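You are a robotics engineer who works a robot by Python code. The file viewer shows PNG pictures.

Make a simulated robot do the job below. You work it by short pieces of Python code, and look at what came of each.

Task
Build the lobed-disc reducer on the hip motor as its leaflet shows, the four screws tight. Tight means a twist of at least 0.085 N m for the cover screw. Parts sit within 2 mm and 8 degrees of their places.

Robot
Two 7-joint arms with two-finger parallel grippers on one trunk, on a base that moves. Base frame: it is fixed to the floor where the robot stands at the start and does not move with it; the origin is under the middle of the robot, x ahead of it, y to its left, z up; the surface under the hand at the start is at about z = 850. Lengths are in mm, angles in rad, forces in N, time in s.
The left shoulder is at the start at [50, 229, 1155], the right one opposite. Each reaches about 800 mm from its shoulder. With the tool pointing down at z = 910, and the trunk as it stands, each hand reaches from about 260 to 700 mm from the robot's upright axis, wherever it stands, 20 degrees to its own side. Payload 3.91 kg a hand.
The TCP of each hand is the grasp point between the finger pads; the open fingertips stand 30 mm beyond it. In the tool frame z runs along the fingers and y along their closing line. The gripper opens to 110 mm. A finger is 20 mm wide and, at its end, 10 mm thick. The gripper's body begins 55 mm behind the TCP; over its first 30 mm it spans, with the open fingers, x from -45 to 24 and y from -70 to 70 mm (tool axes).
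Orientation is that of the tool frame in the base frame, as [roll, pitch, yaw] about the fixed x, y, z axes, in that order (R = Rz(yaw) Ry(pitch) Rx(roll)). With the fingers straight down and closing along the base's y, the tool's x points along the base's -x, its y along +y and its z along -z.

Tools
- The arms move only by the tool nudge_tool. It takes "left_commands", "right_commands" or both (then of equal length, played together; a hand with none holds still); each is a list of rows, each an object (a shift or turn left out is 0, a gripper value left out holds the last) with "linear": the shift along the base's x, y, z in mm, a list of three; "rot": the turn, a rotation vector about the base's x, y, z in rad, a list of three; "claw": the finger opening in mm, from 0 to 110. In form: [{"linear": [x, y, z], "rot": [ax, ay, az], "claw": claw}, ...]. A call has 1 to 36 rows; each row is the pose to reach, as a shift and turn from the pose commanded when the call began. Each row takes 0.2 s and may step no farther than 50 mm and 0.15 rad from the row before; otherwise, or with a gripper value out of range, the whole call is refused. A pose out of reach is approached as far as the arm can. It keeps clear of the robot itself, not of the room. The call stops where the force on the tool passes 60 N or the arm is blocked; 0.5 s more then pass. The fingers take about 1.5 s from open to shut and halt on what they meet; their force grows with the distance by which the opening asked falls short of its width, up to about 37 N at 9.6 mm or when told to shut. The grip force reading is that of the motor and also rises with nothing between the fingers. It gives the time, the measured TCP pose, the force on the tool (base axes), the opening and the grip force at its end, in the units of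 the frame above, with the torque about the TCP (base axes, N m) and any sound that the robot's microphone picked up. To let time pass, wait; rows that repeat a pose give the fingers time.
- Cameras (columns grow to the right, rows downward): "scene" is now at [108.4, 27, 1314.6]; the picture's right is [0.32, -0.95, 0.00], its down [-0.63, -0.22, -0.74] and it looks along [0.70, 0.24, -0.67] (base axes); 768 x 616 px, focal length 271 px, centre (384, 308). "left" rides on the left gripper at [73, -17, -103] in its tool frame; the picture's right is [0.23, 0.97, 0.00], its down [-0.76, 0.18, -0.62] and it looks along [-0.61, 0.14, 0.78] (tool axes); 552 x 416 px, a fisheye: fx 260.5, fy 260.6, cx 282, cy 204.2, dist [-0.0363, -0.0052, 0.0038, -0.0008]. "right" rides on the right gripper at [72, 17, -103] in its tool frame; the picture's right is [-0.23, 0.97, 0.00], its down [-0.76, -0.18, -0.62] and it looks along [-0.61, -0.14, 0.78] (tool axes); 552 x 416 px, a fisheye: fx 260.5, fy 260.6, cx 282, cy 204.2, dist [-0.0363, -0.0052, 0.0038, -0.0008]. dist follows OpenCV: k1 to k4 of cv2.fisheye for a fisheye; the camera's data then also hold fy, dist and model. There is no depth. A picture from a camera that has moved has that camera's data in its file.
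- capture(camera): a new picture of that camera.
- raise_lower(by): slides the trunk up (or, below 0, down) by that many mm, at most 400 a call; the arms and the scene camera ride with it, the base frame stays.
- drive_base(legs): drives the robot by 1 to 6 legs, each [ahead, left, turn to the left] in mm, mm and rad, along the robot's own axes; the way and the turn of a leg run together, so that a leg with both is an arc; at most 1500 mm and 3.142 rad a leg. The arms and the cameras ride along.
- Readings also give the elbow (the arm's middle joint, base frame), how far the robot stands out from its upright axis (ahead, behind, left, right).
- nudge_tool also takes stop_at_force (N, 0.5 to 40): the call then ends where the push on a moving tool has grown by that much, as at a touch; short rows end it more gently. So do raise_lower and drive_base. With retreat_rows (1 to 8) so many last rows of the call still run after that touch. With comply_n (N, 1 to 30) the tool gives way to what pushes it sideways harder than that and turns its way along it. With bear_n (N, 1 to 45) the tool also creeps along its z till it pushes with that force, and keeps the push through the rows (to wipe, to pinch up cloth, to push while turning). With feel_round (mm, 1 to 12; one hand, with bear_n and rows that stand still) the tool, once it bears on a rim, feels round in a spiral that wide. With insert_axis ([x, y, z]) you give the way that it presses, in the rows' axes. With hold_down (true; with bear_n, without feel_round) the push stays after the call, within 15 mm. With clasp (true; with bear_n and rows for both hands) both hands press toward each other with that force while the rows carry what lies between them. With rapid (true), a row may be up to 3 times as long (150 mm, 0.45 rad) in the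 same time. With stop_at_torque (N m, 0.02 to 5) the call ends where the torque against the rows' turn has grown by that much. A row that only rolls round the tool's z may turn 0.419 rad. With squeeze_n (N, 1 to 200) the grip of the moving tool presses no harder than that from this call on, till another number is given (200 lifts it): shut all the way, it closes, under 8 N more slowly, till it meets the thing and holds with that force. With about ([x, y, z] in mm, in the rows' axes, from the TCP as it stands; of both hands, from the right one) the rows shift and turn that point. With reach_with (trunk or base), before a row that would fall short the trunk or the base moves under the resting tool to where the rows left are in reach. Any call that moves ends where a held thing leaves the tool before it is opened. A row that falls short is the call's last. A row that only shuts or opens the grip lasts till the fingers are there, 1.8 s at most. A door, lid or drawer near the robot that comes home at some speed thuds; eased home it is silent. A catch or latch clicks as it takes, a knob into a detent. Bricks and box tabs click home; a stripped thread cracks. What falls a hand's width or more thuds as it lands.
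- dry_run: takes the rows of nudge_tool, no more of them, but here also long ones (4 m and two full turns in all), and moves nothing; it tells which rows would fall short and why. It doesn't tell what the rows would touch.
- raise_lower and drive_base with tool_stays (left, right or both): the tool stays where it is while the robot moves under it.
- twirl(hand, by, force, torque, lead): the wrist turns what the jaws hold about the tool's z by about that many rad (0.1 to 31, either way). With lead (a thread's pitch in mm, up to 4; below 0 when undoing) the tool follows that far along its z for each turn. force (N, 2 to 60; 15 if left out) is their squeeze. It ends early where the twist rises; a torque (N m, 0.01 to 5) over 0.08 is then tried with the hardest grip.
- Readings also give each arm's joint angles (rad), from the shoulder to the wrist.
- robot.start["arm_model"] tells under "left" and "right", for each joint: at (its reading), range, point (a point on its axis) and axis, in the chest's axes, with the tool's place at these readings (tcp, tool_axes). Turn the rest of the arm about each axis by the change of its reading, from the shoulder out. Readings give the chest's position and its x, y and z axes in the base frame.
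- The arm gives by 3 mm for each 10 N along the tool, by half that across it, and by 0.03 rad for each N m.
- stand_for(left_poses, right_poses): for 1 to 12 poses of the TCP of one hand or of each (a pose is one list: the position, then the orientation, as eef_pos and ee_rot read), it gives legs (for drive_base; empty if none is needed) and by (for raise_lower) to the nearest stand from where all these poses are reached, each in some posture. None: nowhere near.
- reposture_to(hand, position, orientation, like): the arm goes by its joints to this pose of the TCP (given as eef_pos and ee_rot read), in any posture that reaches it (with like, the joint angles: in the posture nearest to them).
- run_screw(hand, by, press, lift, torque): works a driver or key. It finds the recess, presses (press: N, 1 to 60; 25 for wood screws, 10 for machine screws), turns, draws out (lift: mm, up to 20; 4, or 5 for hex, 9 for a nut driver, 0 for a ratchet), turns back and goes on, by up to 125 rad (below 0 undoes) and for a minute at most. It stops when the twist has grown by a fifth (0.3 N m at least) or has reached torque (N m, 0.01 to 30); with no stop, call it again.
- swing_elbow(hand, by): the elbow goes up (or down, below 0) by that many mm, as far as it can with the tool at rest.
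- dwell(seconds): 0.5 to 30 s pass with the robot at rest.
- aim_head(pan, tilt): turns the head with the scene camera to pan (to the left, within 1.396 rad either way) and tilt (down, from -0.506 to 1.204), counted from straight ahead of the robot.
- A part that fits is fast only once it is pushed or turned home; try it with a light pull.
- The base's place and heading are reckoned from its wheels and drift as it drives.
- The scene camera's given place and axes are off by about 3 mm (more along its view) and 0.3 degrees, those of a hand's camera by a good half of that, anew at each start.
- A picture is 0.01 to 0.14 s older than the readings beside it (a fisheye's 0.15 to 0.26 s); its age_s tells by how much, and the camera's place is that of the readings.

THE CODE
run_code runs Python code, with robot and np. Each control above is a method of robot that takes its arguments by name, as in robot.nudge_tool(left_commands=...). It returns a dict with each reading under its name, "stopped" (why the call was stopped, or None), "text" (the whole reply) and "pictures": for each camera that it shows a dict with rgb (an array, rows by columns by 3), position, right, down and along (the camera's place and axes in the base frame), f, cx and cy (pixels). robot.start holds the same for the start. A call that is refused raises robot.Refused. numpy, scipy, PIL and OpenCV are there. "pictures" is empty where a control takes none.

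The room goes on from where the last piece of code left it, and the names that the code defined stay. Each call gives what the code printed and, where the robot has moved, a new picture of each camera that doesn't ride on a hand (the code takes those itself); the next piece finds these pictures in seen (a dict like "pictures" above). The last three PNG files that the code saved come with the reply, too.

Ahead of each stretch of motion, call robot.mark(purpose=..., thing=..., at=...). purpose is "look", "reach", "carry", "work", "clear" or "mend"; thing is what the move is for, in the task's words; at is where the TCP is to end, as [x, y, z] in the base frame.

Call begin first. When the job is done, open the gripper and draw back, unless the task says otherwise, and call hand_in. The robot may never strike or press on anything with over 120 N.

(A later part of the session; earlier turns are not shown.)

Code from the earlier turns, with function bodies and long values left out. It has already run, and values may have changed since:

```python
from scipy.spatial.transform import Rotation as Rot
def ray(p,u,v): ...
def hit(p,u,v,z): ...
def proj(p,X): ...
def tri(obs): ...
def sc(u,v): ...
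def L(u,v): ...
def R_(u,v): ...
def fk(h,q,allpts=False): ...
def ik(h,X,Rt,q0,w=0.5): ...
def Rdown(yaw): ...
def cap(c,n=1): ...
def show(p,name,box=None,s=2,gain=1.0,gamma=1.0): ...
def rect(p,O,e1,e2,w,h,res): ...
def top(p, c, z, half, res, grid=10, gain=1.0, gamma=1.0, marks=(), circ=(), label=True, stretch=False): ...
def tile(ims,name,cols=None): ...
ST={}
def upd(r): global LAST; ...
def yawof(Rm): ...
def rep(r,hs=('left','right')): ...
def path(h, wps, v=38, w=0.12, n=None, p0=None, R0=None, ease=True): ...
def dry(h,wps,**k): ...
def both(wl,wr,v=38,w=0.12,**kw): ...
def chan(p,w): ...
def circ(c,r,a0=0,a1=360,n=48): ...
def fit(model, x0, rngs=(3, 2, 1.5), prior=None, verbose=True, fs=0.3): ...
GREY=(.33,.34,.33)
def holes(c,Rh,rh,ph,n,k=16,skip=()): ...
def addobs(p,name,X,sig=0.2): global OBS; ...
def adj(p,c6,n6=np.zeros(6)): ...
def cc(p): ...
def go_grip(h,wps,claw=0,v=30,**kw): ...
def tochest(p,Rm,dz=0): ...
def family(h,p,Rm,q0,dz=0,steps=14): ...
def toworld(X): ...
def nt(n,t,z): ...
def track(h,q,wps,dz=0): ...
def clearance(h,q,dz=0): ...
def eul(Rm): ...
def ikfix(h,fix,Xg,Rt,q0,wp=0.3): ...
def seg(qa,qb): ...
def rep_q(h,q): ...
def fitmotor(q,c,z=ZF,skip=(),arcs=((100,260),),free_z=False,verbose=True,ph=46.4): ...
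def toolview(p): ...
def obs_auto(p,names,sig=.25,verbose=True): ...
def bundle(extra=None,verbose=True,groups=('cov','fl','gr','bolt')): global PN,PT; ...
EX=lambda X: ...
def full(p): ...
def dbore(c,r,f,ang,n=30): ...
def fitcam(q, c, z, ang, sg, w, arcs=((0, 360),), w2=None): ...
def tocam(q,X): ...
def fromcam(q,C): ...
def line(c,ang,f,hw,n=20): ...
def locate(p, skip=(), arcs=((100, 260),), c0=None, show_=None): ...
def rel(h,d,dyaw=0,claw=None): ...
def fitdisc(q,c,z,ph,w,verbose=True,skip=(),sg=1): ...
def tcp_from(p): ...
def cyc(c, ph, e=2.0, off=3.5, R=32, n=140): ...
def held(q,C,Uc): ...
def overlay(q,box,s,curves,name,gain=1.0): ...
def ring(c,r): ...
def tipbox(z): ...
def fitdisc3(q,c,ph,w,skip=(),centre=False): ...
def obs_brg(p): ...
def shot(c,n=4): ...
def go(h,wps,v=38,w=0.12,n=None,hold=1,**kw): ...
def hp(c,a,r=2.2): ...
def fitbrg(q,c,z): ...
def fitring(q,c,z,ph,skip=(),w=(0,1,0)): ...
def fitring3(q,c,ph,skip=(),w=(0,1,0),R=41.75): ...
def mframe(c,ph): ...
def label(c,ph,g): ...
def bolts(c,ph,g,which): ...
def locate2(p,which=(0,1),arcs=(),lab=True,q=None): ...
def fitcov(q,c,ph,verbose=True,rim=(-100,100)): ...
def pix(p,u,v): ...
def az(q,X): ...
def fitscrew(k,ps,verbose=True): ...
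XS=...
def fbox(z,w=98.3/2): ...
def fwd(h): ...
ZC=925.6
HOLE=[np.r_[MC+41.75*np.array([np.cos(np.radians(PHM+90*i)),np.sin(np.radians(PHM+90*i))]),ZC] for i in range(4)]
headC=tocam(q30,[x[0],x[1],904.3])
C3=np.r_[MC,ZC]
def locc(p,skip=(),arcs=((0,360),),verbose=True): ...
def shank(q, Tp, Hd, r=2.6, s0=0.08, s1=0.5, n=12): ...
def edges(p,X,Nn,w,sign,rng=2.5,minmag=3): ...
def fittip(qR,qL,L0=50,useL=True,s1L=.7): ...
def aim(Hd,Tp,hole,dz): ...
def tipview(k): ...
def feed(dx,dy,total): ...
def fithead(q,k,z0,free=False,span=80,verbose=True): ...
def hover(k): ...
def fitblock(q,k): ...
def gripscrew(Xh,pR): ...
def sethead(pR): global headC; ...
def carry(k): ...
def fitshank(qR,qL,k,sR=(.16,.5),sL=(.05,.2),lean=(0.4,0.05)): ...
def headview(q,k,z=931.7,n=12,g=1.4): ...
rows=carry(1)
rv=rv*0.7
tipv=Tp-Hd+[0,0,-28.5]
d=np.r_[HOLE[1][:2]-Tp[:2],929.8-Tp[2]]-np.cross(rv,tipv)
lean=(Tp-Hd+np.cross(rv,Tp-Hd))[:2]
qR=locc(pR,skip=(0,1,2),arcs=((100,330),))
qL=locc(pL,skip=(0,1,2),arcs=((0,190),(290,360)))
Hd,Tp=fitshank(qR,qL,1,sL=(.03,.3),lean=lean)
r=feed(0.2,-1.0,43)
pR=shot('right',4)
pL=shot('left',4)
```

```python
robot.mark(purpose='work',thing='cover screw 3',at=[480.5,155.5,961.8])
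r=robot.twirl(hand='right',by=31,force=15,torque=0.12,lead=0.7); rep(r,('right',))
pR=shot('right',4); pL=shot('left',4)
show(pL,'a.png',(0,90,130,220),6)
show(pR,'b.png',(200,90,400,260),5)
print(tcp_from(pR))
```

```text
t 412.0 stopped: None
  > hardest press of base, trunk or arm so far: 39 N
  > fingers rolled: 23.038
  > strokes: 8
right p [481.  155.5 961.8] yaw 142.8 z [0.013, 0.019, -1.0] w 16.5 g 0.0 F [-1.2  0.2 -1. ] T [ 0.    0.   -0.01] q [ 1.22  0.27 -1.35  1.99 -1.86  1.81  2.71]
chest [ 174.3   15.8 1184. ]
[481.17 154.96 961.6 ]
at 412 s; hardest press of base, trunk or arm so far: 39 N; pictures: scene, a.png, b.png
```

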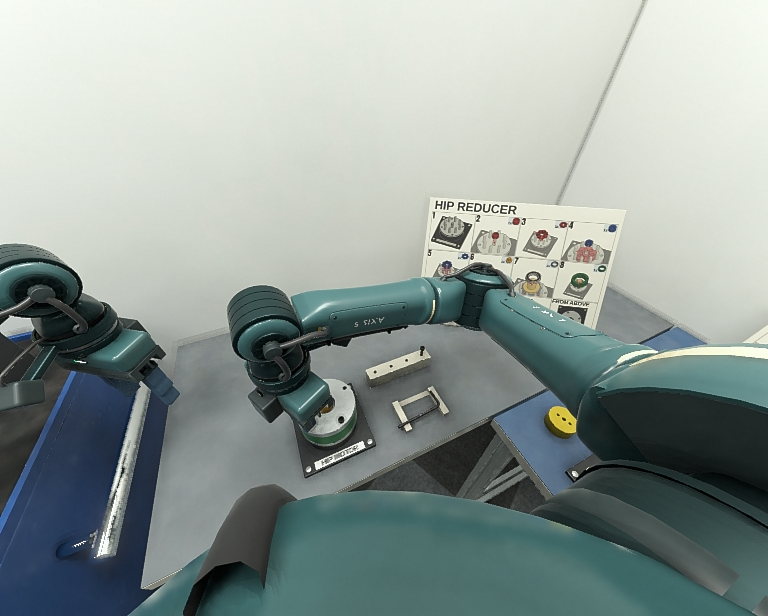

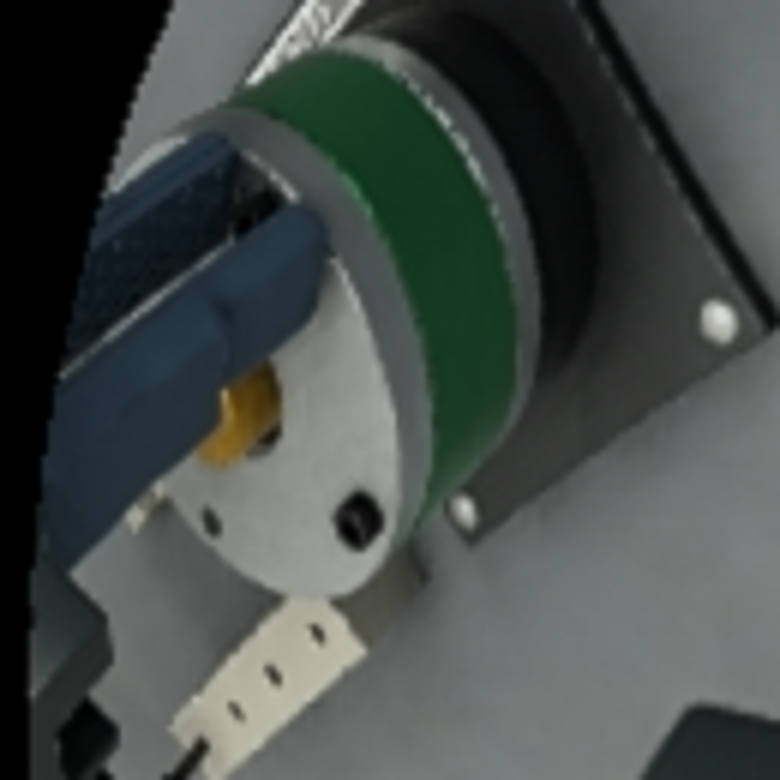

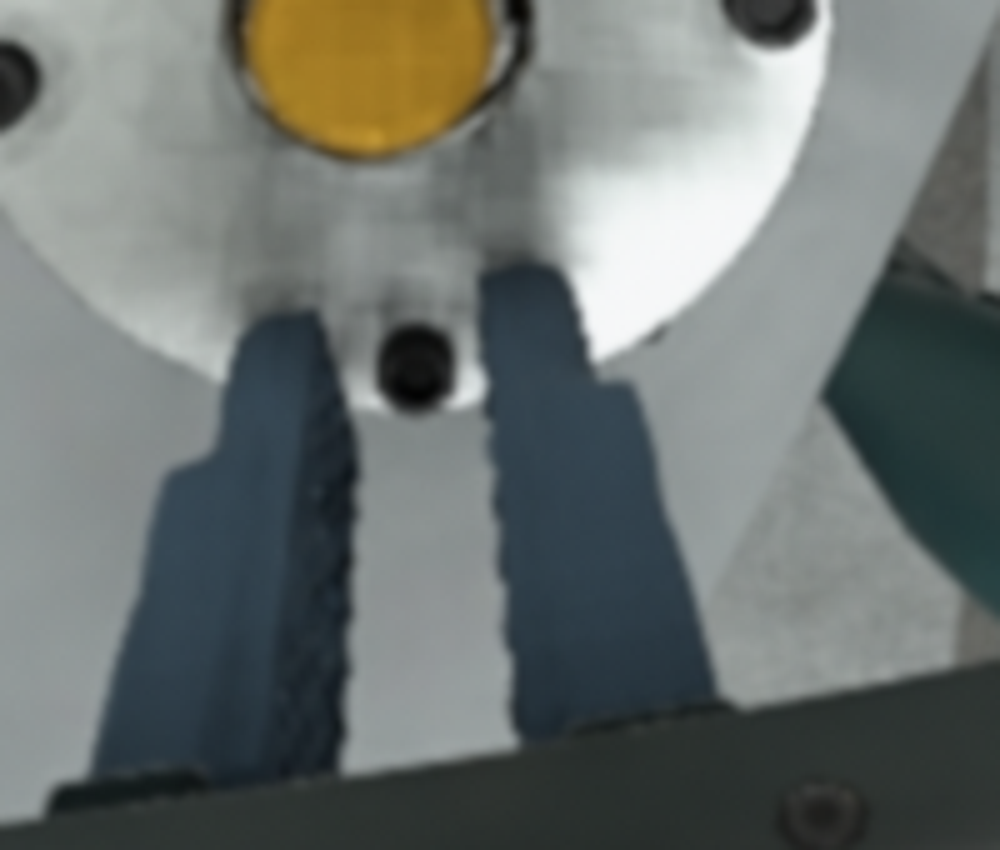

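```python
r=robot.twirl(hand='right',by=12,force=15,torque=0.12,lead=0.3); rep(r,('right',))
pR=shot('right',6); pL=shot('left',6)
show(pL,'a.png',(0,90,130,220),6)
show(pR,'b.png',(200,90,400,260),5)
print(tcp_from(pR))
```

```text
t 445.6 stopped: the twist at the wrist rose to the torque asked for
  > hardest press of base, trunk or arm so far: 39 N
  > fingers rolled: 3.159
  > strokes: 4
  > stopped: the twist at the wrist rose to the torque asked for
right p [480.9 155.7 961.4] yaw 144.1 z [0.017, 0.01, -1.0] w 16.4 g 0.1 F [-0.3 -0.3  0.4] T [-0.01 -0.01  0.01] q [ 1.22  0.27 -1.35  1.99 -1.86  1.81  2.69]
chest [ 174.3   15.8 1184. ]
[481.32 155.48 961.16]
at 446 s; hardest press of base, trunk or arm so far: 39 N; pictures: scene, a.png, b.png
```

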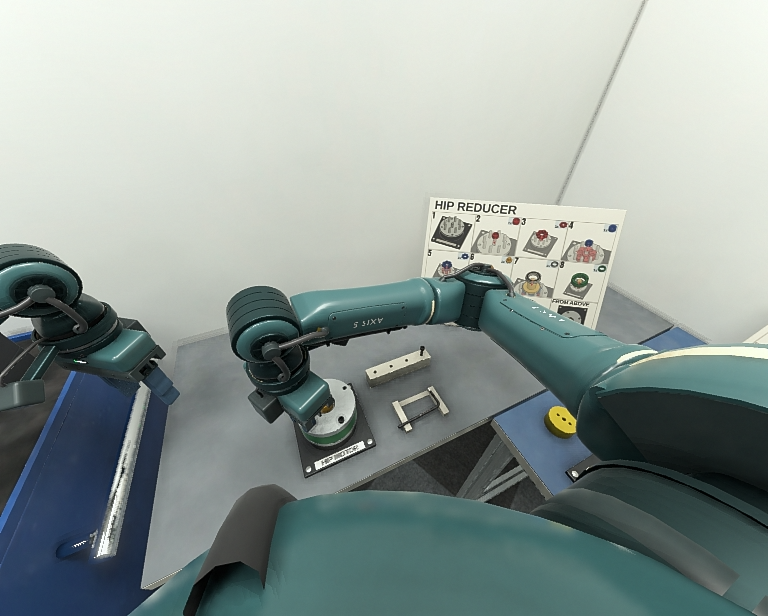

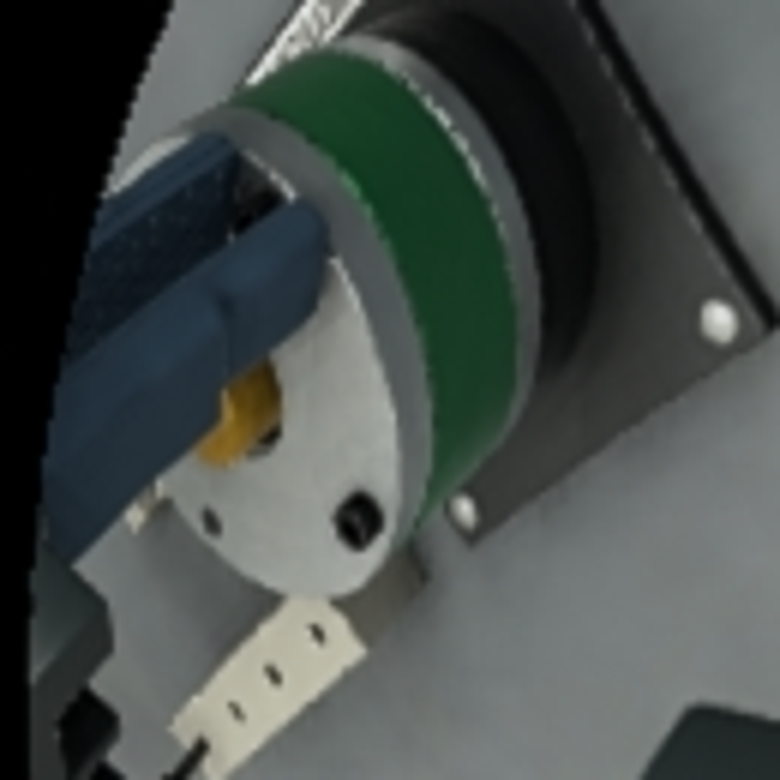

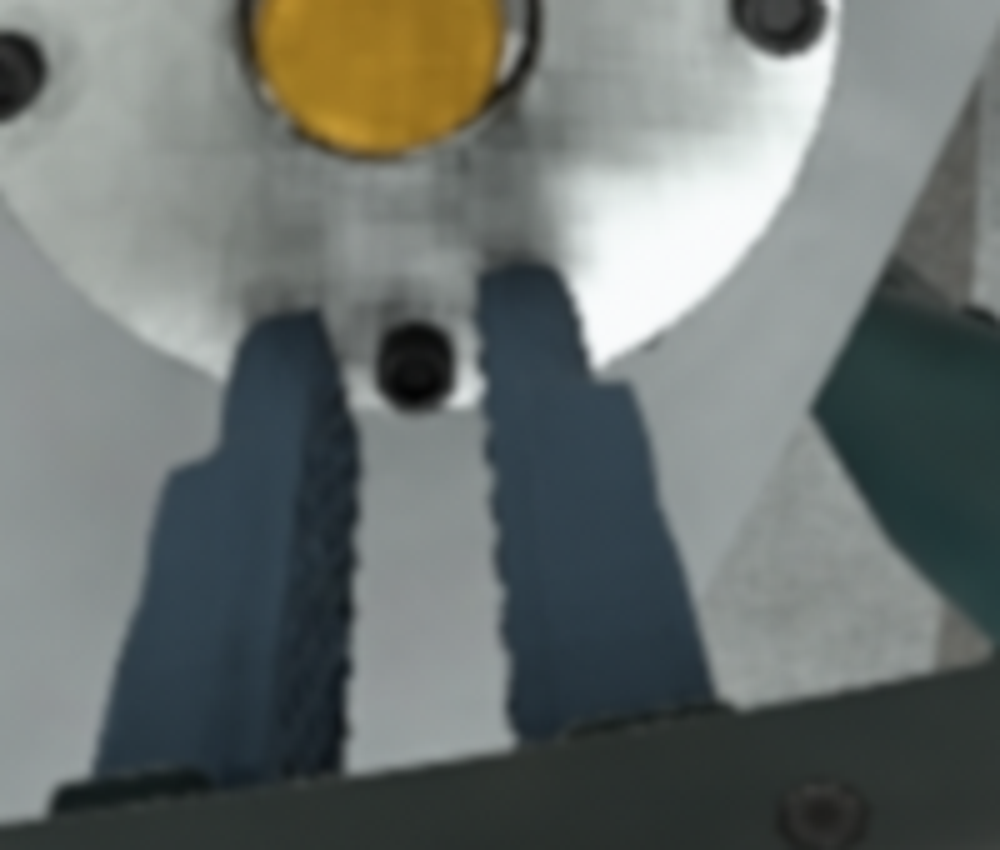

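```python
ys=np.radians(-56)
wps,tgt=hover(3)
rows=path('right',wps,38,0.13); print(len(rows)); 
print((np.array([x_['linear']+x_['rot'] for x_ in rows])[::2]+np.r_[ST['right']['p'],0,0,0]).round(2))
dr=robot.dry_run(right_commands=rows)['text']; print(dr)
if 'every row is in reach' in dr:
    robot.mark(purpose='reach',thing='cover screw 4',at=[float(round(tgt[0],1)),float(round(tgt[1],1)),932.5])
    r=go('right',wps,v=38,w=0.13,hold=2)
    pR=shot('right',4); qR=cc(pR); print('tcp_from',tcp_from(pR))
    x,y=fitblock(qR,3)
    uv=proj(qR,np.r_[XS[3][:2],900]).astype(int)
    cur=[(ring([x[0],x[1],904.2],x[2]),(255,0,0)),(ring([y[0],y[1],880],y[2]),(0,255,255))]
    overlay(qR,(uv[0]-50,uv[1]-40,uv[0]+50,uv[1]+40),9,cur,'b.png',1.2)
    pL=shot('left',6); qL=locc(pL,skip=(0,1,2),arcs=((0,190),(290,360)))
    print([fithead(qL,k,932.,verbose=False).round(2) for k in (0,1,2)])
    tile([headview(qL,0),headview(qL,1),headview(qL,2)],'a.png')
```

```text
26
[[480.9  155.7  970.95  -0.01   0.01   0.06]
 [482.1  154.24 978.53  -0.01   0.02   0.22]
 [489.29 145.52 983.1   -0.02   0.02   0.41]
 [503.48 128.3  987.    -0.02   0.01   0.63]
 [523.37 104.16 989.84  -0.02   0.01   0.88]
 [545.69  77.07 991.49  -0.02   0.01   1.13]
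 [565.88  52.58 992.    -0.02   0.01   1.39]
 [583.78  30.85 990.46  -0.02   0.     1.66]
 [601.52   9.32 986.43  -0.02   0.     1.91]
 [617.53 -10.1  980.93  -0.02  -0.     2.15]
 [630.65 -26.02 974.95  -0.03  -0.     2.37]
 [640.67 -38.18 966.3   -0.03  -0.01   2.57]
 [648.11 -47.21 956.29  -0.03  -0.01   2.73]]
every row is in reach
t 451.3 stopped: None
  > right joints allow a turn about the tool's z of: [3.84, -2.094]
  > hardest press of base, trunk or arm so far: 39 N
right p [650.8 -51.6 951.5] yaw -55.8 z [-0.004, -0.003, -1.0] w 22.5 g 0.0 F [ 0.1 -0.3 -0.6] T [-0.01 -0.03 -0.01] q [ 1.31  1.05 -1.4   2.   -1.71  1.58 -0.8 ]
chest [ 174.6   16.5 1184.4]
tcp_from [650.95 -51.74 950.88]
fit [651.53, -51.52, 4.49] n 25 med 0.1
fit [651.4, -51.57, 3.46] n 25 med 0.15
fit [512.84, 126.41, 925.69, 3.18, 46.49] n 75 med 0.15
[array([541.11, 156.45, 931.68]), array([482.18, 154.9 , 931.66]), array([483.29,  95.79, 931.48])]
at 451 s; hardest press of base, trunk or arm so far: 39 N; pictures: scene, b.png, t.png, a.png
```

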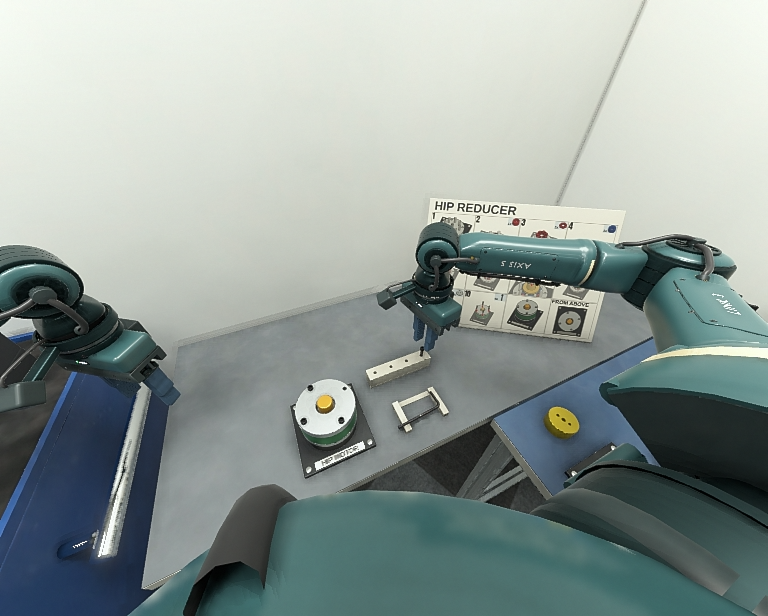

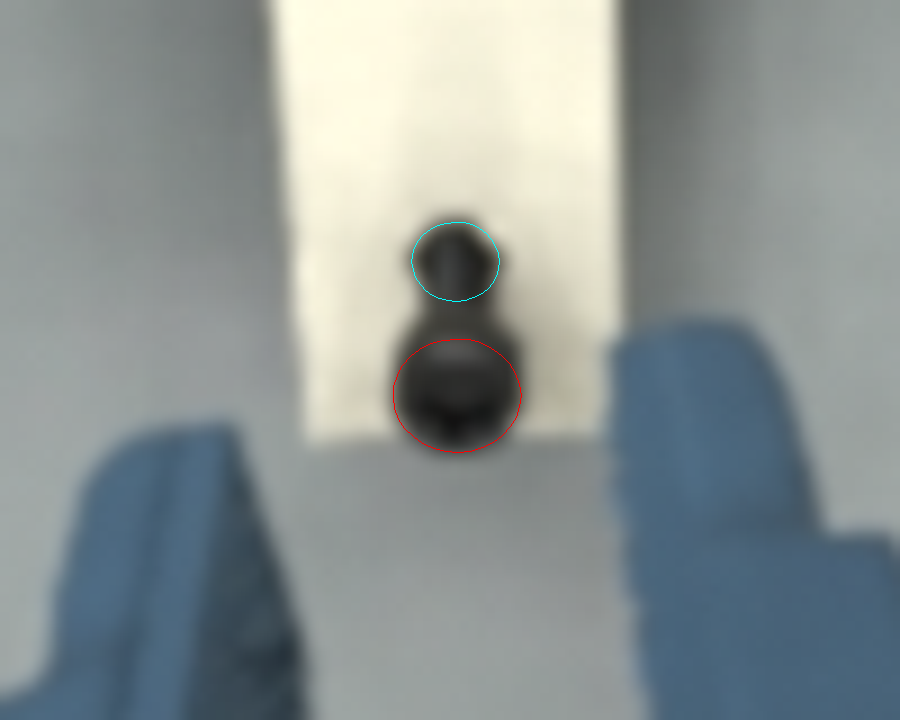

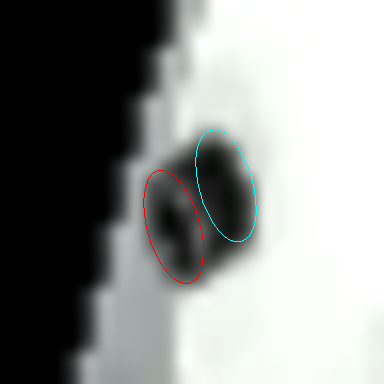

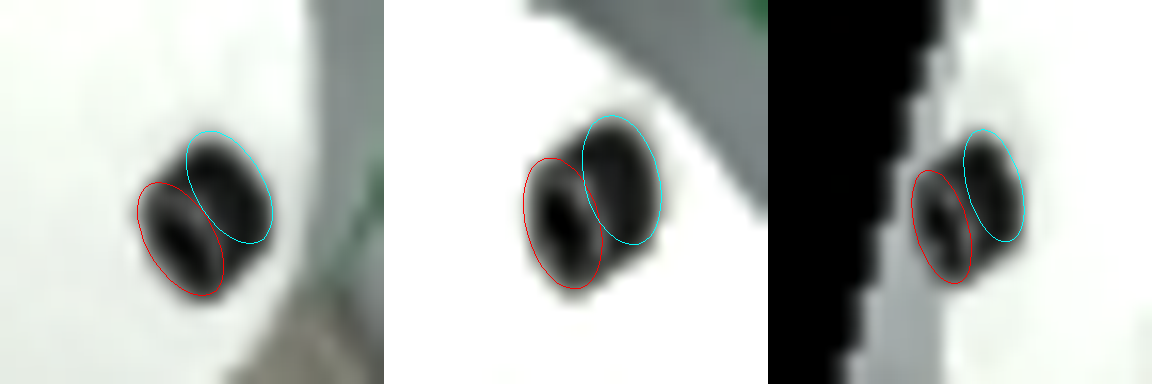

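```python
t=tcp_from(pR); d=np.r_[x[:2]-1.5*fwd('right')[:2]-t[:2],932.8-(t[2]+ST['right']['p'][2])/2]; print('d',d)
rows=[dict(linear=[d[0]*a,d[1]*a,d[2]*b],claw=18) for a,b in ((.7,.3),(1,.7),(1,.95),(1,1))]+[dict(linear=d.tolist(),claw=0)]
r=robot.nudge_tool(right_commands=rows,squeeze_n=25); rep(r,('right',))
pR=shot('right',4); qR=cc(pR); print('tcp_from',tcp_from(pR))
H=sethead(pR)
uv=proj(qR,H).astype(int)
overlay(qR,(uv[0]-30,uv[1]-35,uv[0]+30,uv[1]+25),12,[(ring(H,4.5),(255,0,0)),(ring([y[0],y[1],880],3.5),(0,255,255))],'b.png',1.6)
ys=np.radians(24)
p=ST['right']['p'].copy(); y0=yawof(ST['right']['R']); f=np.array([np.cos(ys),np.sin(ys)])
tgt=np.r_[HOLE[3][:2]-1.4*f,1021]
rows=[dict(linear=[0,0,z]) for z in (4,14,28,45)]
mid=p*0.7+tgt*0.3; mid[2]=1014; mid2=p*0.3+tgt*0.7; mid2[2]=1027
rest=path('right',[(mid,Rdown(y0+(ys-y0)*.35),None),(mid2,Rdown(y0+(ys-y0)*.75),None),(tgt,Rdown(ys),None)],v=30,w=0.125,p0=p+[0,0,45],ease=False)
for x_ in rest: x_['linear'][2]+=45
rest.insert(-1,dict(linear=(0.75*np.array(rest[-1]['linear'])+0.25*np.array(rest[-2]['linear'])).tolist(),rot=(0.75*np.array(rest[-1]['rot'])+0.25*np.array(rest[-2]['rot'])).tolist()))
rows=rows+rest+[dict(rest[-1])]*2
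print((np.array([x_['linear']+x_.get('rot',[0,0,0]) for x_ in rows])+np.r_[p,0,0,0]).round(2))
```

```text
d [ -0.26   1.46 -18.39]
t 453.2 stopped: None
  > right joints allow a turn about the tool's z of: [3.84, -2.094]
  > hardest press of base, trunk or arm so far: 39 N
right p [649.8 -49.7 933.9] yaw -56.0 z [0.002, -0.004, -1.0] w 8.2 g 19.9 F [0.5 0.  2.2] T [-0.03  0.   -0.01] q [ 1.31  1.04 -1.46  2.   -1.74  1.52 -0.79]
chest [ 173.6   17.  1183.8]
tcp_from [650.48 -51.1  934.1 ]
fit [-0.68] n 12 med 0.1
head rel tcp [  0.87  -0.67 -28.5 ]
[[ 649.8   -49.7   937.9     0.      0.      0.  ]
 [ 649.8   -49.7   947.9     0.      0.      0.  ]
 [ 649.8   -49.7   961.9     0.      0.      0.  ]
 [ 649.8   -49.7   978.9     0.      0.      0.  ]
 [ 643.54  -41.29  988.08    0.      0.      0.1 ]
 [ 637.06  -32.6   996.56    0.      0.      0.2 ]
 [ 630.37  -23.62 1003.98    0.      0.      0.3 ]
 [ 623.47  -14.37 1010.03    0.      0.      0.4 ]
 [ 616.38   -4.84 1014.35    0.      0.      0.5 ]
 [ 609.1     4.93 1017.83    0.      0.      0.6 ]
 [ 601.62   14.96 1021.02    0.      0.      0.7 ]
 [ 593.92   25.3  1023.73    0.      0.      0.8 ]
 [ 585.97   35.98 1025.74    0.      0.      0.9 ]
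 [ 577.73   47.04 1026.85    0.      0.      1.  ]
 [ 569.14   58.55 1026.87    0.      0.      1.1 ]
 [ 560.08   70.72 1025.84    0.      0.      1.2 ]
 [ 550.6    83.45 1023.86    0.      0.      1.3 ]
 [ 543.24   93.33 1021.71    0.      0.      1.37]
 [ 540.78   96.62 1021.      0.      0.      1.4 ]
 [ 540.78   96.62 1021.      0.      0.      1.4 ]
 [ 540.78   96.62 1021.      0.      0.      1.4 ]]
at 453 s; hardest press of base, trunk or arm so far: 39 N; pictures: scene, b.png
```

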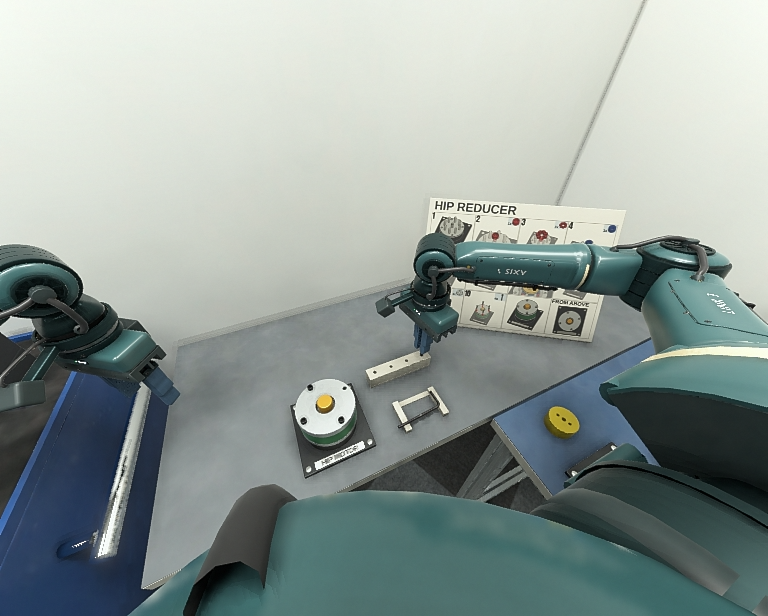

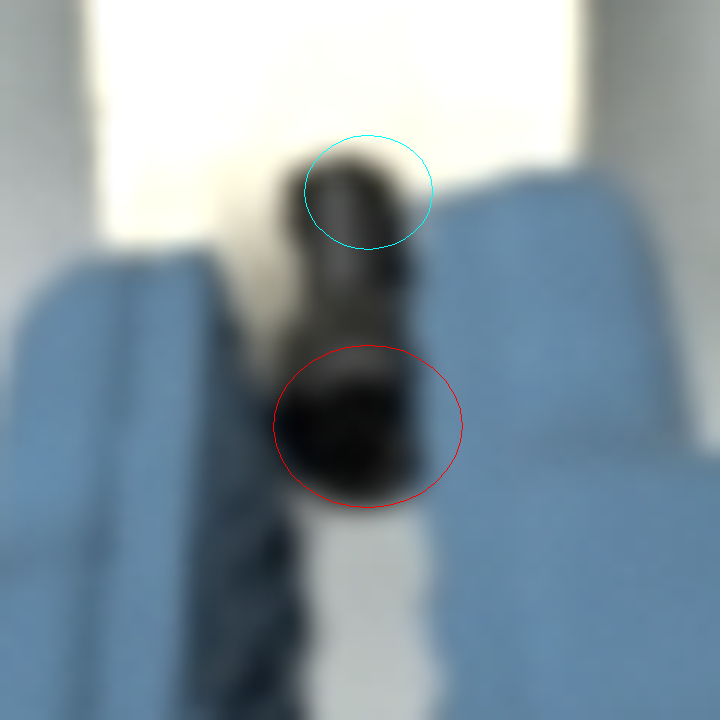

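```python
r=robot.dwell(seconds=0.5); rep(r,('right',)); print(r.get('right_mean force'))
pR=shot('right',6); qR=cc(pR); print('tcp_from',tcp_from(pR))
# register on the block's three empty holes and the fourth
HB=[np.r_[np.array([651.45,-51.55])+k*np.array([-15.2,33.4]),880] for k in range(4)]
cur=[(ring(h,3.5),(0,255,255)) for h in HB]+[(ring(fromcam(qR,headC),4.5),(255,0,0))]
overlay(qR,(232,30,332,190),6,cur,'b.png',1.0)
show(pR,'a.png',(252,125,312,185),14,gain=1.6,gamma=0.8)
```

```text
t 453.7 stopped: None
  > hardest press of base, trunk or arm so far: 39 N
right p [649.8 -49.7 933.9] yaw -56.0 z [0.002, -0.004, -1.0] w 8.0 g 29.6 F [-0.1  0.1  2.7] T [0.   0.   0.01] q [ 1.31  1.04 -1.46  2.   -1.74  1.52 -0.79]
chest [ 173.6   17.  1183.8]
[0.04, -0.21, 2.36]
tcp_from [650.48 -51.1  934.1 ]
at 454 s; hardest press of base, trunk or arm so far: 39 N; pictures: scene, b.png, a.png
```

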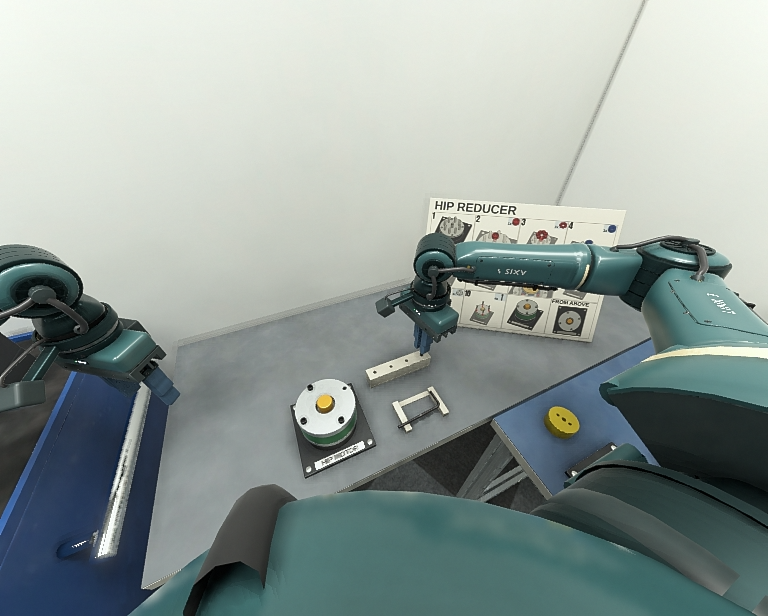

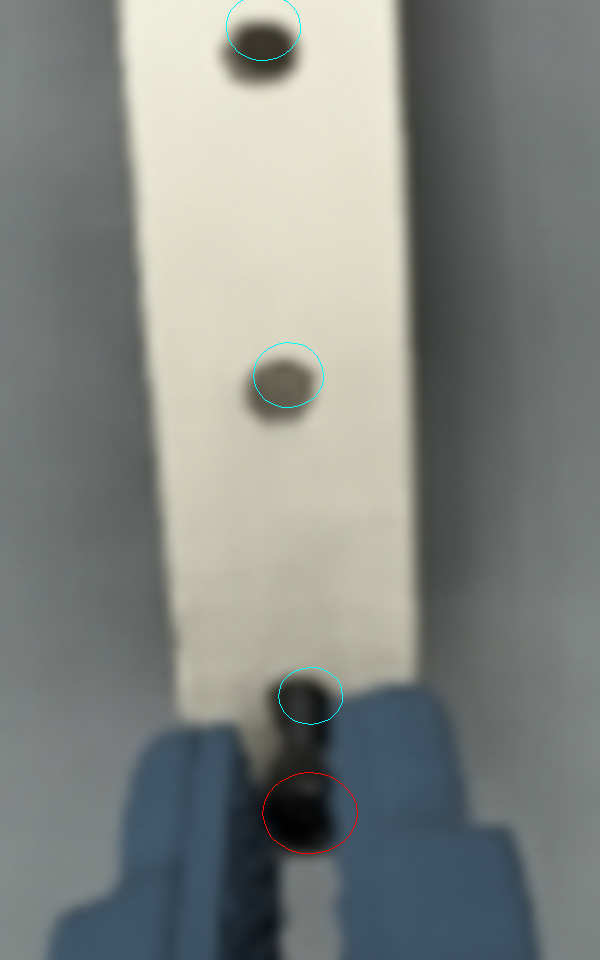

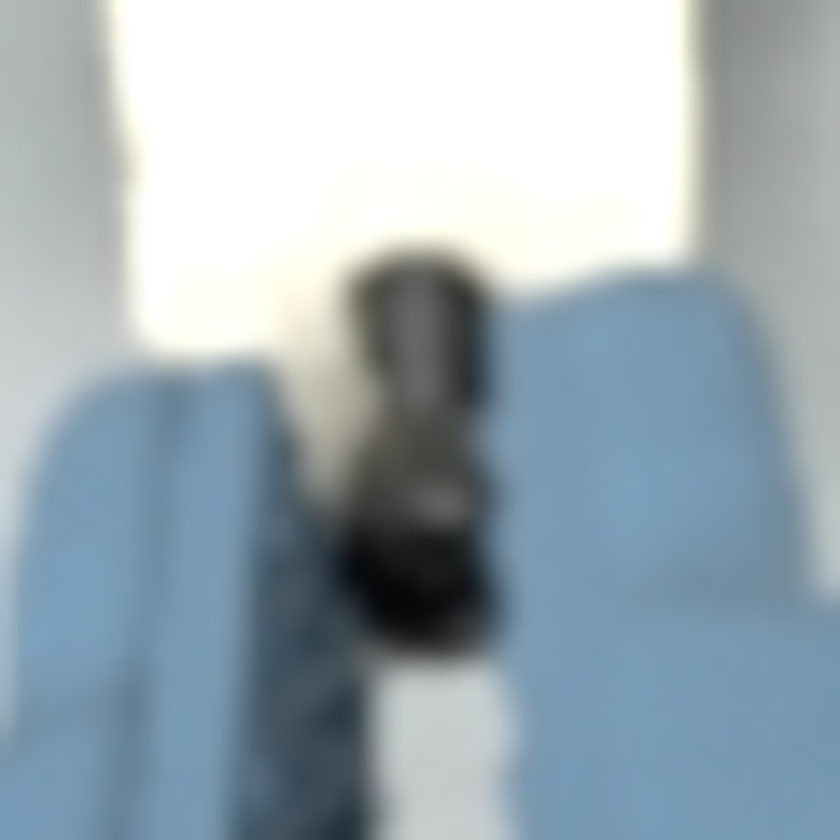

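```python
robot.mark(purpose='mend',thing='cover screw 4',at=[650,-51,932])
d=np.array([-0.6,-0.5,-2.0])
rows2=[dict(linear=[0,0,0],claw=13),dict(linear=d.tolist(),claw=13),dict(linear=d.tolist(),claw=0)]
r=robot.nudge_tool(right_commands=rows2,squeeze_n=25); rep(r,('right',))
pR=shot('right',6); qR=cc(pR); print('tcp_from',tcp_from(pR))
H=sethead(pR)
cur=[(ring(h,3.5),(0,255,255)) for h in HB]+[(ring(fromcam(qR,headC),4.5),(255,0,0))]
overlay(qR,(252,125,312,185),12,cur,'b.png',1.3)
```

```text
t 455.1 stopped: None
  > right joints allow a turn about the tool's z of: [3.84, -2.094]
  > hardest press of base, trunk or arm so far: 39 N
right p [649.4 -48.7 932.7] yaw -56.0 z [0.001, -0.001, -1.0] w 8.4 g 25.4 F [ 0.3  0.3 -1.1] T [ 0.03 -0.01  0.02] q [ 1.3   1.04 -1.46  2.   -1.75  1.52 -0.79]
chest [ 173.8   17.  1183.7]
tcp_from [650.75 -49.08 932.04]
fit [0.59] n 12 med 0.05
head rel tcp [  1.65  -2.03 -28.31]
at 455 s; hardest press of base, trunk or arm so far: 39 N; pictures: scene, b.png
```

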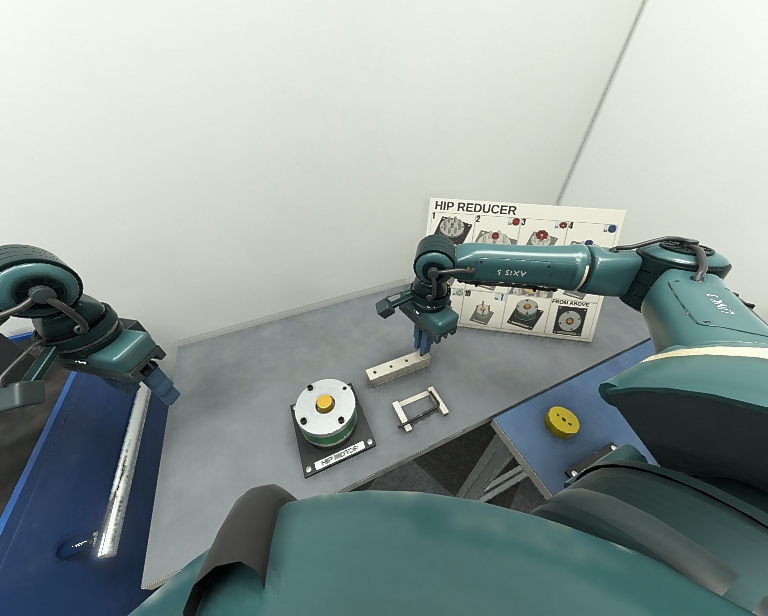

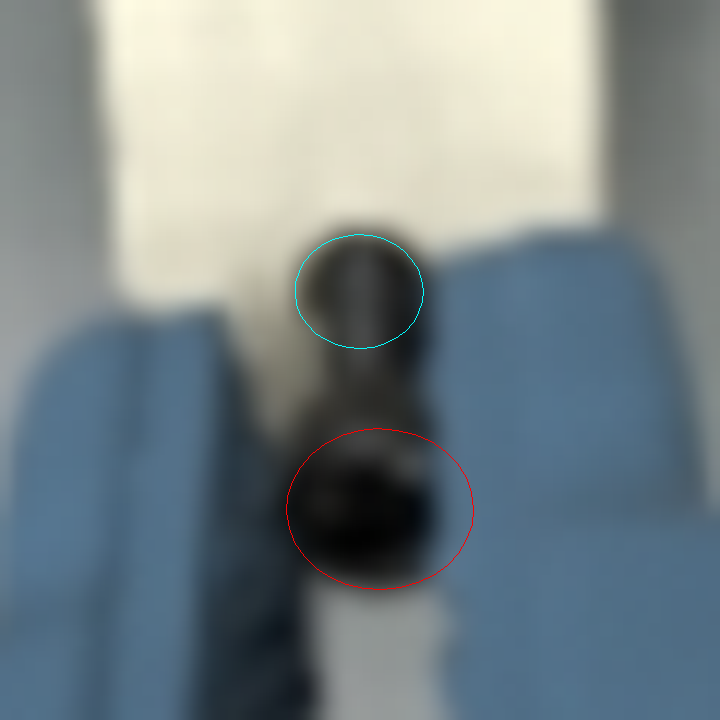

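```python
p=ST['right']['p'].copy(); y0=yawof(ST['right']['R']); f=np.array([np.cos(ys),np.sin(ys)])
tgt=np.r_[HOLE[3][:2]-1.8*f+[0,0.8],1021]
rows=[dict(linear=[0,0,z]) for z in (4,14,28,45)]
mid=p*0.7+tgt*0.3; mid[2]=1014; mid2=p*0.3+tgt*0.7; mid2[2]=1027
rest=path('right',[(mid,Rdown(y0+(ys-y0)*.35),None),(mid2,Rdown(y0+(ys-y0)*.75),None),(tgt,Rdown(ys),None)],v=30,w=0.125,p0=p+[0,0,45],ease=False)
for x_ in rest: x_['linear'][2]+=45
rest.insert(-1,dict(linear=(0.75*np.array(rest[-1]['linear'])+0.25*np.array(rest[-2]['linear'])).tolist(),rot=(0.75*np.array(rest[-1]['rot'])+0.25*np.array(rest[-2]['rot'])).tolist()))
rows=rows+rest+[dict(rest[-1])]*2
robot.mark(purpose='carry',thing='cover screw 4',at=[540.5,97,965])
r=robot.nudge_tool(right_commands=rows); rep(r,('right',))
pR=shot('right',4); pL=shot('left',4)
show(pR,'b.png',(180,30,440,240),4)
show(pL,'a.png',(0,90,130,220),6)
```

```text
t 459.4 stopped: None
  > right joints allow a turn about the tool's z of: [4.538, -1.222]
  > hardest press of base, trunk or arm so far: 39 N
right p [ 540.1   96.2 1018.6] yaw 23.8 z [0.002, -0.001, -1.0] w 8.4 g 25.1 F [-0.2 -0.5  0.7] T [0.01 0.02 0.02] q [ 1.51  0.54 -1.41  2.04 -1.56  1.72 -1.64]
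chest [ 173.9   16.4 1179.7]
at 459 s; hardest press of base, trunk or arm so far: 39 N; pictures: scene, b.png, a.png
```

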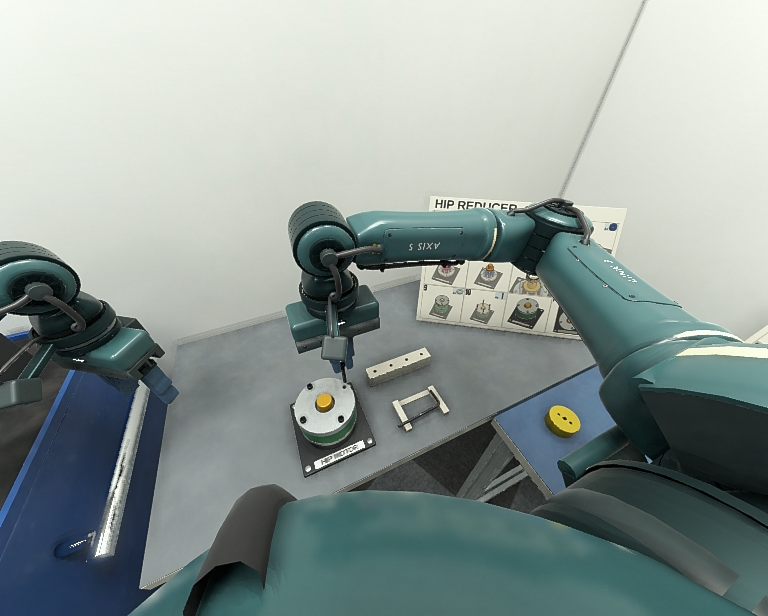

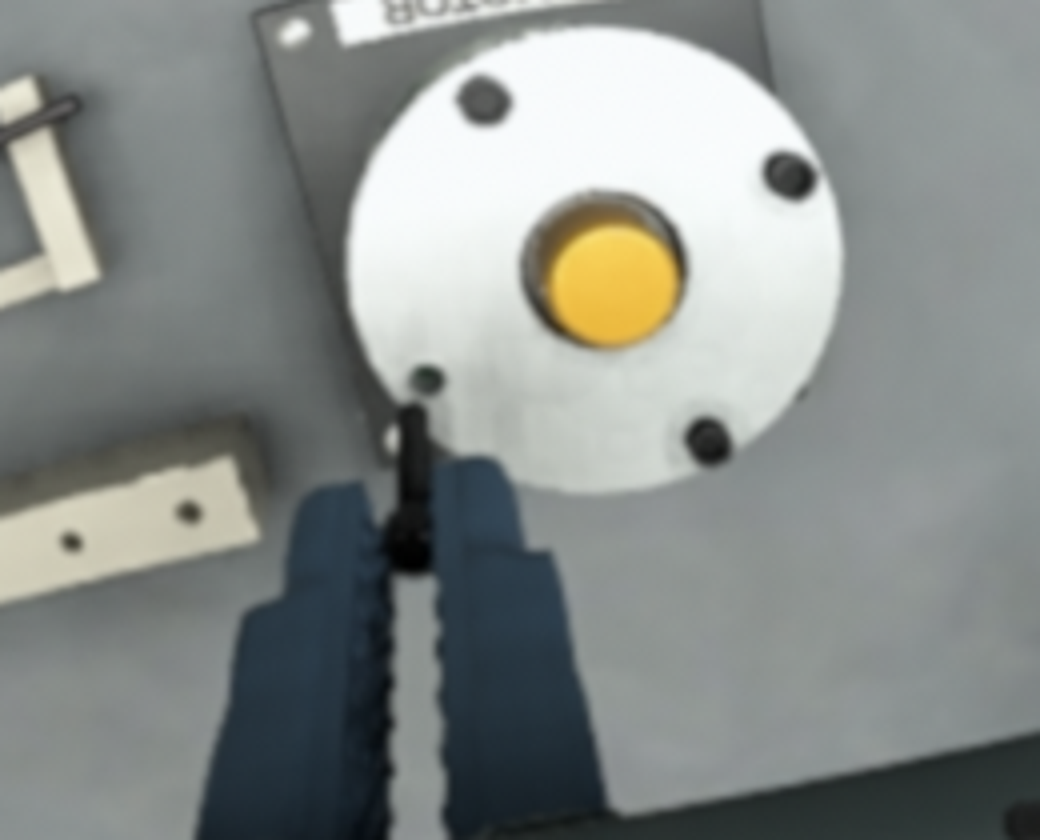

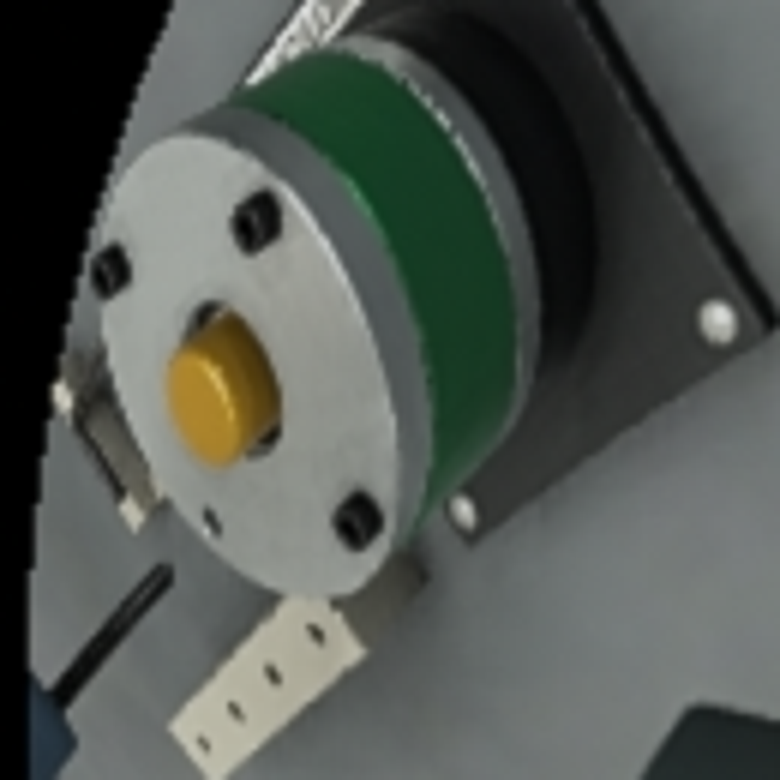

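```python
qR=locc(pR,skip=(0,1,2),arcs=((-25,30),(60,300)))
qL=locc(pL,skip=(0,1,2),arcs=((0,190),(260,360)))
Hd,Tp=fittip(qR,qL,51.3,useL=False)
Hd,Tp=fittip(qR,qL,51.3,useL=True,s1L=.6)
d,rv=aim(Hd,Tp,HOLE[3],928.8-Tp[2]); print(d,np.degrees(rv))
tipview(3)
```

```text
fit [511.13, 127.51, 925.56, 3.36, 46.16] n 83 med 0.1
fit [512.92, 126.24, 925.89, 3.19, 46.62] n 81 med 0.15
head [543.58  94.71 991.13] tip [544.08  94.84 939.83] r 2.68 length 51.3 dl [0. 0.]
head [543.58  94.71 991.13] tip [543.55  94.71 940.66] r 2.62 length 50.5 dl [-1.01 -0.03]
[ -1.53   2.47 -11.86] [ 0.   -0.03  0.  ]
at 459 s; hardest press of base, trunk or arm so far: 39 N; pictures: t.png, a.png
```

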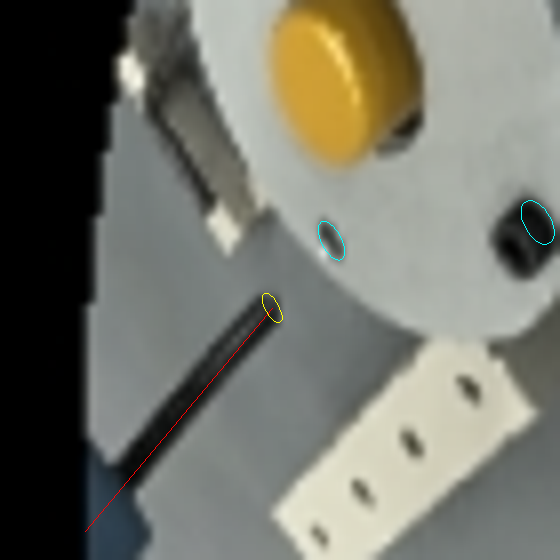

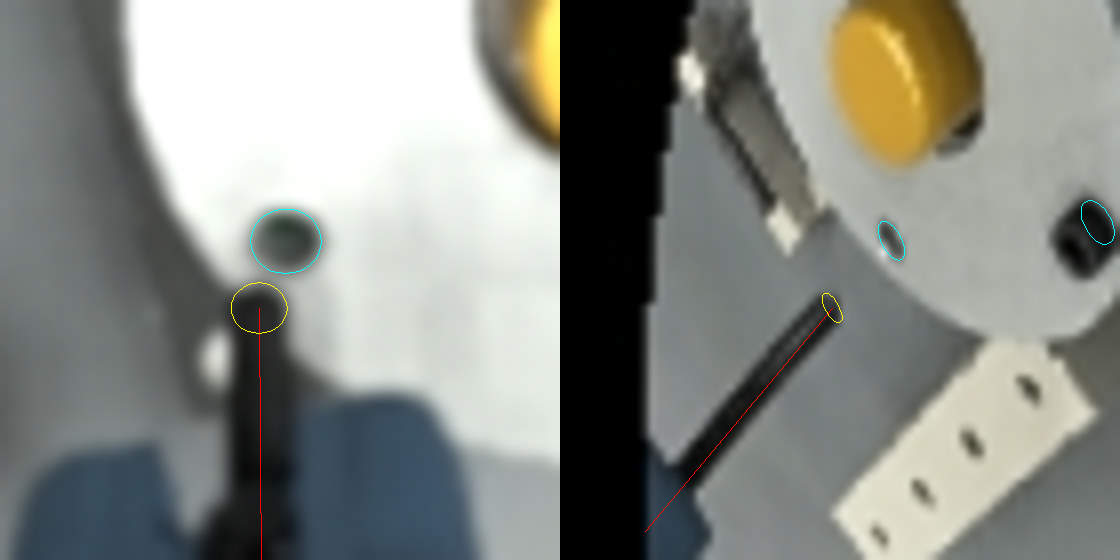

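```python
d=np.array([-1.5,2.0,929.8-Tp[2]])
r=go('right',[(ST['right']['p']+d,None,None)],v=8,hold=2)
pR=shot('right',4); pL=shot('left',4)
qR=locc(pR,skip=(0,1,2,3),arcs=((0,30),(60,300)))
qL=locc(pL,skip=(0,1,2,3),arcs=((0,190),(260,290),(335,360)))
# keep the phase from the readings: no hole is free to give it
Hd,Tp=fitshank(qR,qL,3,sL=(.15,.6),lean=(0.3,0))
```

```text
t 460.5 stopped: None
  > right joints allow a turn about the tool's z of: [4.538, -1.222]
  > hardest press of base, trunk or arm so far: 39 N
right p [ 540.8   97.9 1007.5] yaw 23.8 z [0.002, 0.001, -1.0] w 8.4 g 25.6 F [-0.2  0.6  0. ] T [ 0.01  0.03 -0.01] q [ 1.49  0.53 -1.42  2.04 -1.59  1.7  -1.64]
chest [ 173.9   16.5 1179.7]
Traceback (most recent call last):
  File "code94", line 6, in locc
    x=fit(m,[*C3,3.5,PHM],rngs=(5,3,1.5,1.5),prior=lambda y:np.array([(y[2]-ZC)*.15,(y[3]-3.5)*2]),verbose=verbose)
  File "code13", line 26, in fit
    E=[edges(p,X,N,w,sg,rg) for p,X,N,w,sg in model(x)]
                                              ~~~~~^^^
  File "code94", line 5, in m
    def m(x): return [(q,*holes(x[:3],41.75,x[3],x[4],4,k=24,skip=skip),GREY,1)]+[(q,*circ(x[:3],49.3,*a,n=max(12,(a[1]-a[0])//5)),GREY,-1) for a in arcs]
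                          ~~~~~^^^^^^^^^^^^^^^^^^^^^^^^^^^^^^^^^^^^^^^^
  File "code14", line 7, in holes
    return np.vstack(Xs),np.vstack(Ns)
           ~~~~~~~~~^^^^
ValueError: need at least one array to concatenate
at 461 s; hardest press of base, trunk or arm so far: 39 N; pictures: scene
```

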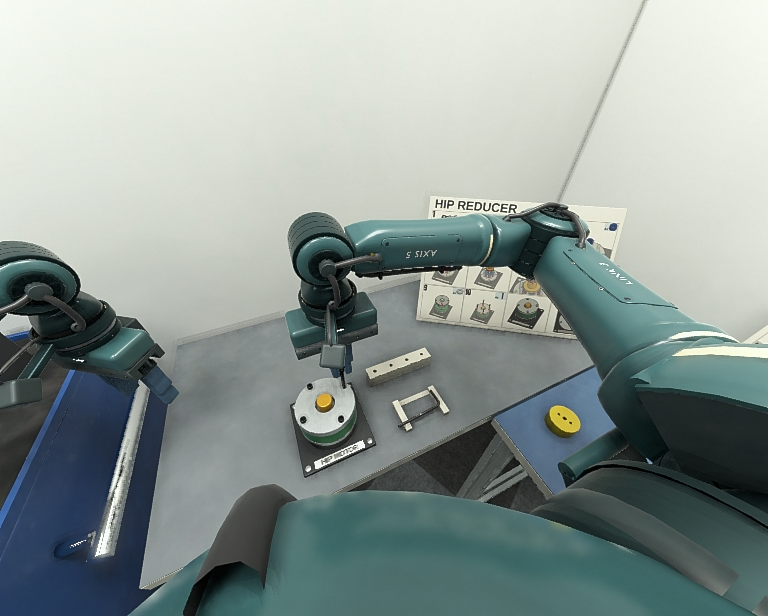

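```python
def locr(p,arcs,ph=0.):
    q=cc(p)
    x=fit(lambda x:[(q,*circ(x[:3],49.3,*a,n=max(12,(a[1]-a[0])//5)),GREY,-1) for a in arcs],[*C3],rngs=(5,3,1.5,1.5),prior=lambda y:np.array([(y[2]-ZC)*.15]))
    Rz=Rot.from_euler('z',np.radians(ph)).as_matrix()
    q2=dict(q);q2.update(position=C3+Rz@(q['position']-x[:3]),right=Rz@q['right'],down=Rz@q['down'],along=Rz@q['along']);return q2
qR=locr(pR,((0,30),(60,300)),0.24)
qL=locr(pL,((0,190),(260,290),(335,360)),-0.2)
Hd,Tp=fitshank(qR,qL,3,sL=(.15,.6),lean=(0.3,0))
```

```text
fit [512.16, 127.6, 923.18] n 61 med 0.15
fit [512.77, 126.86, 925.98] n 57 med 0.2
fit [540.98, 97.29, 2.61] n 51 med 0.05
head [541.98  97.64 980.44] tip [540.98  97.29 929.14] err [ 1.08 -0.1  -3.54]
at 461 s; hardest press of base, trunk or arm so far: 39 N; pictures: t.png, a.png
```

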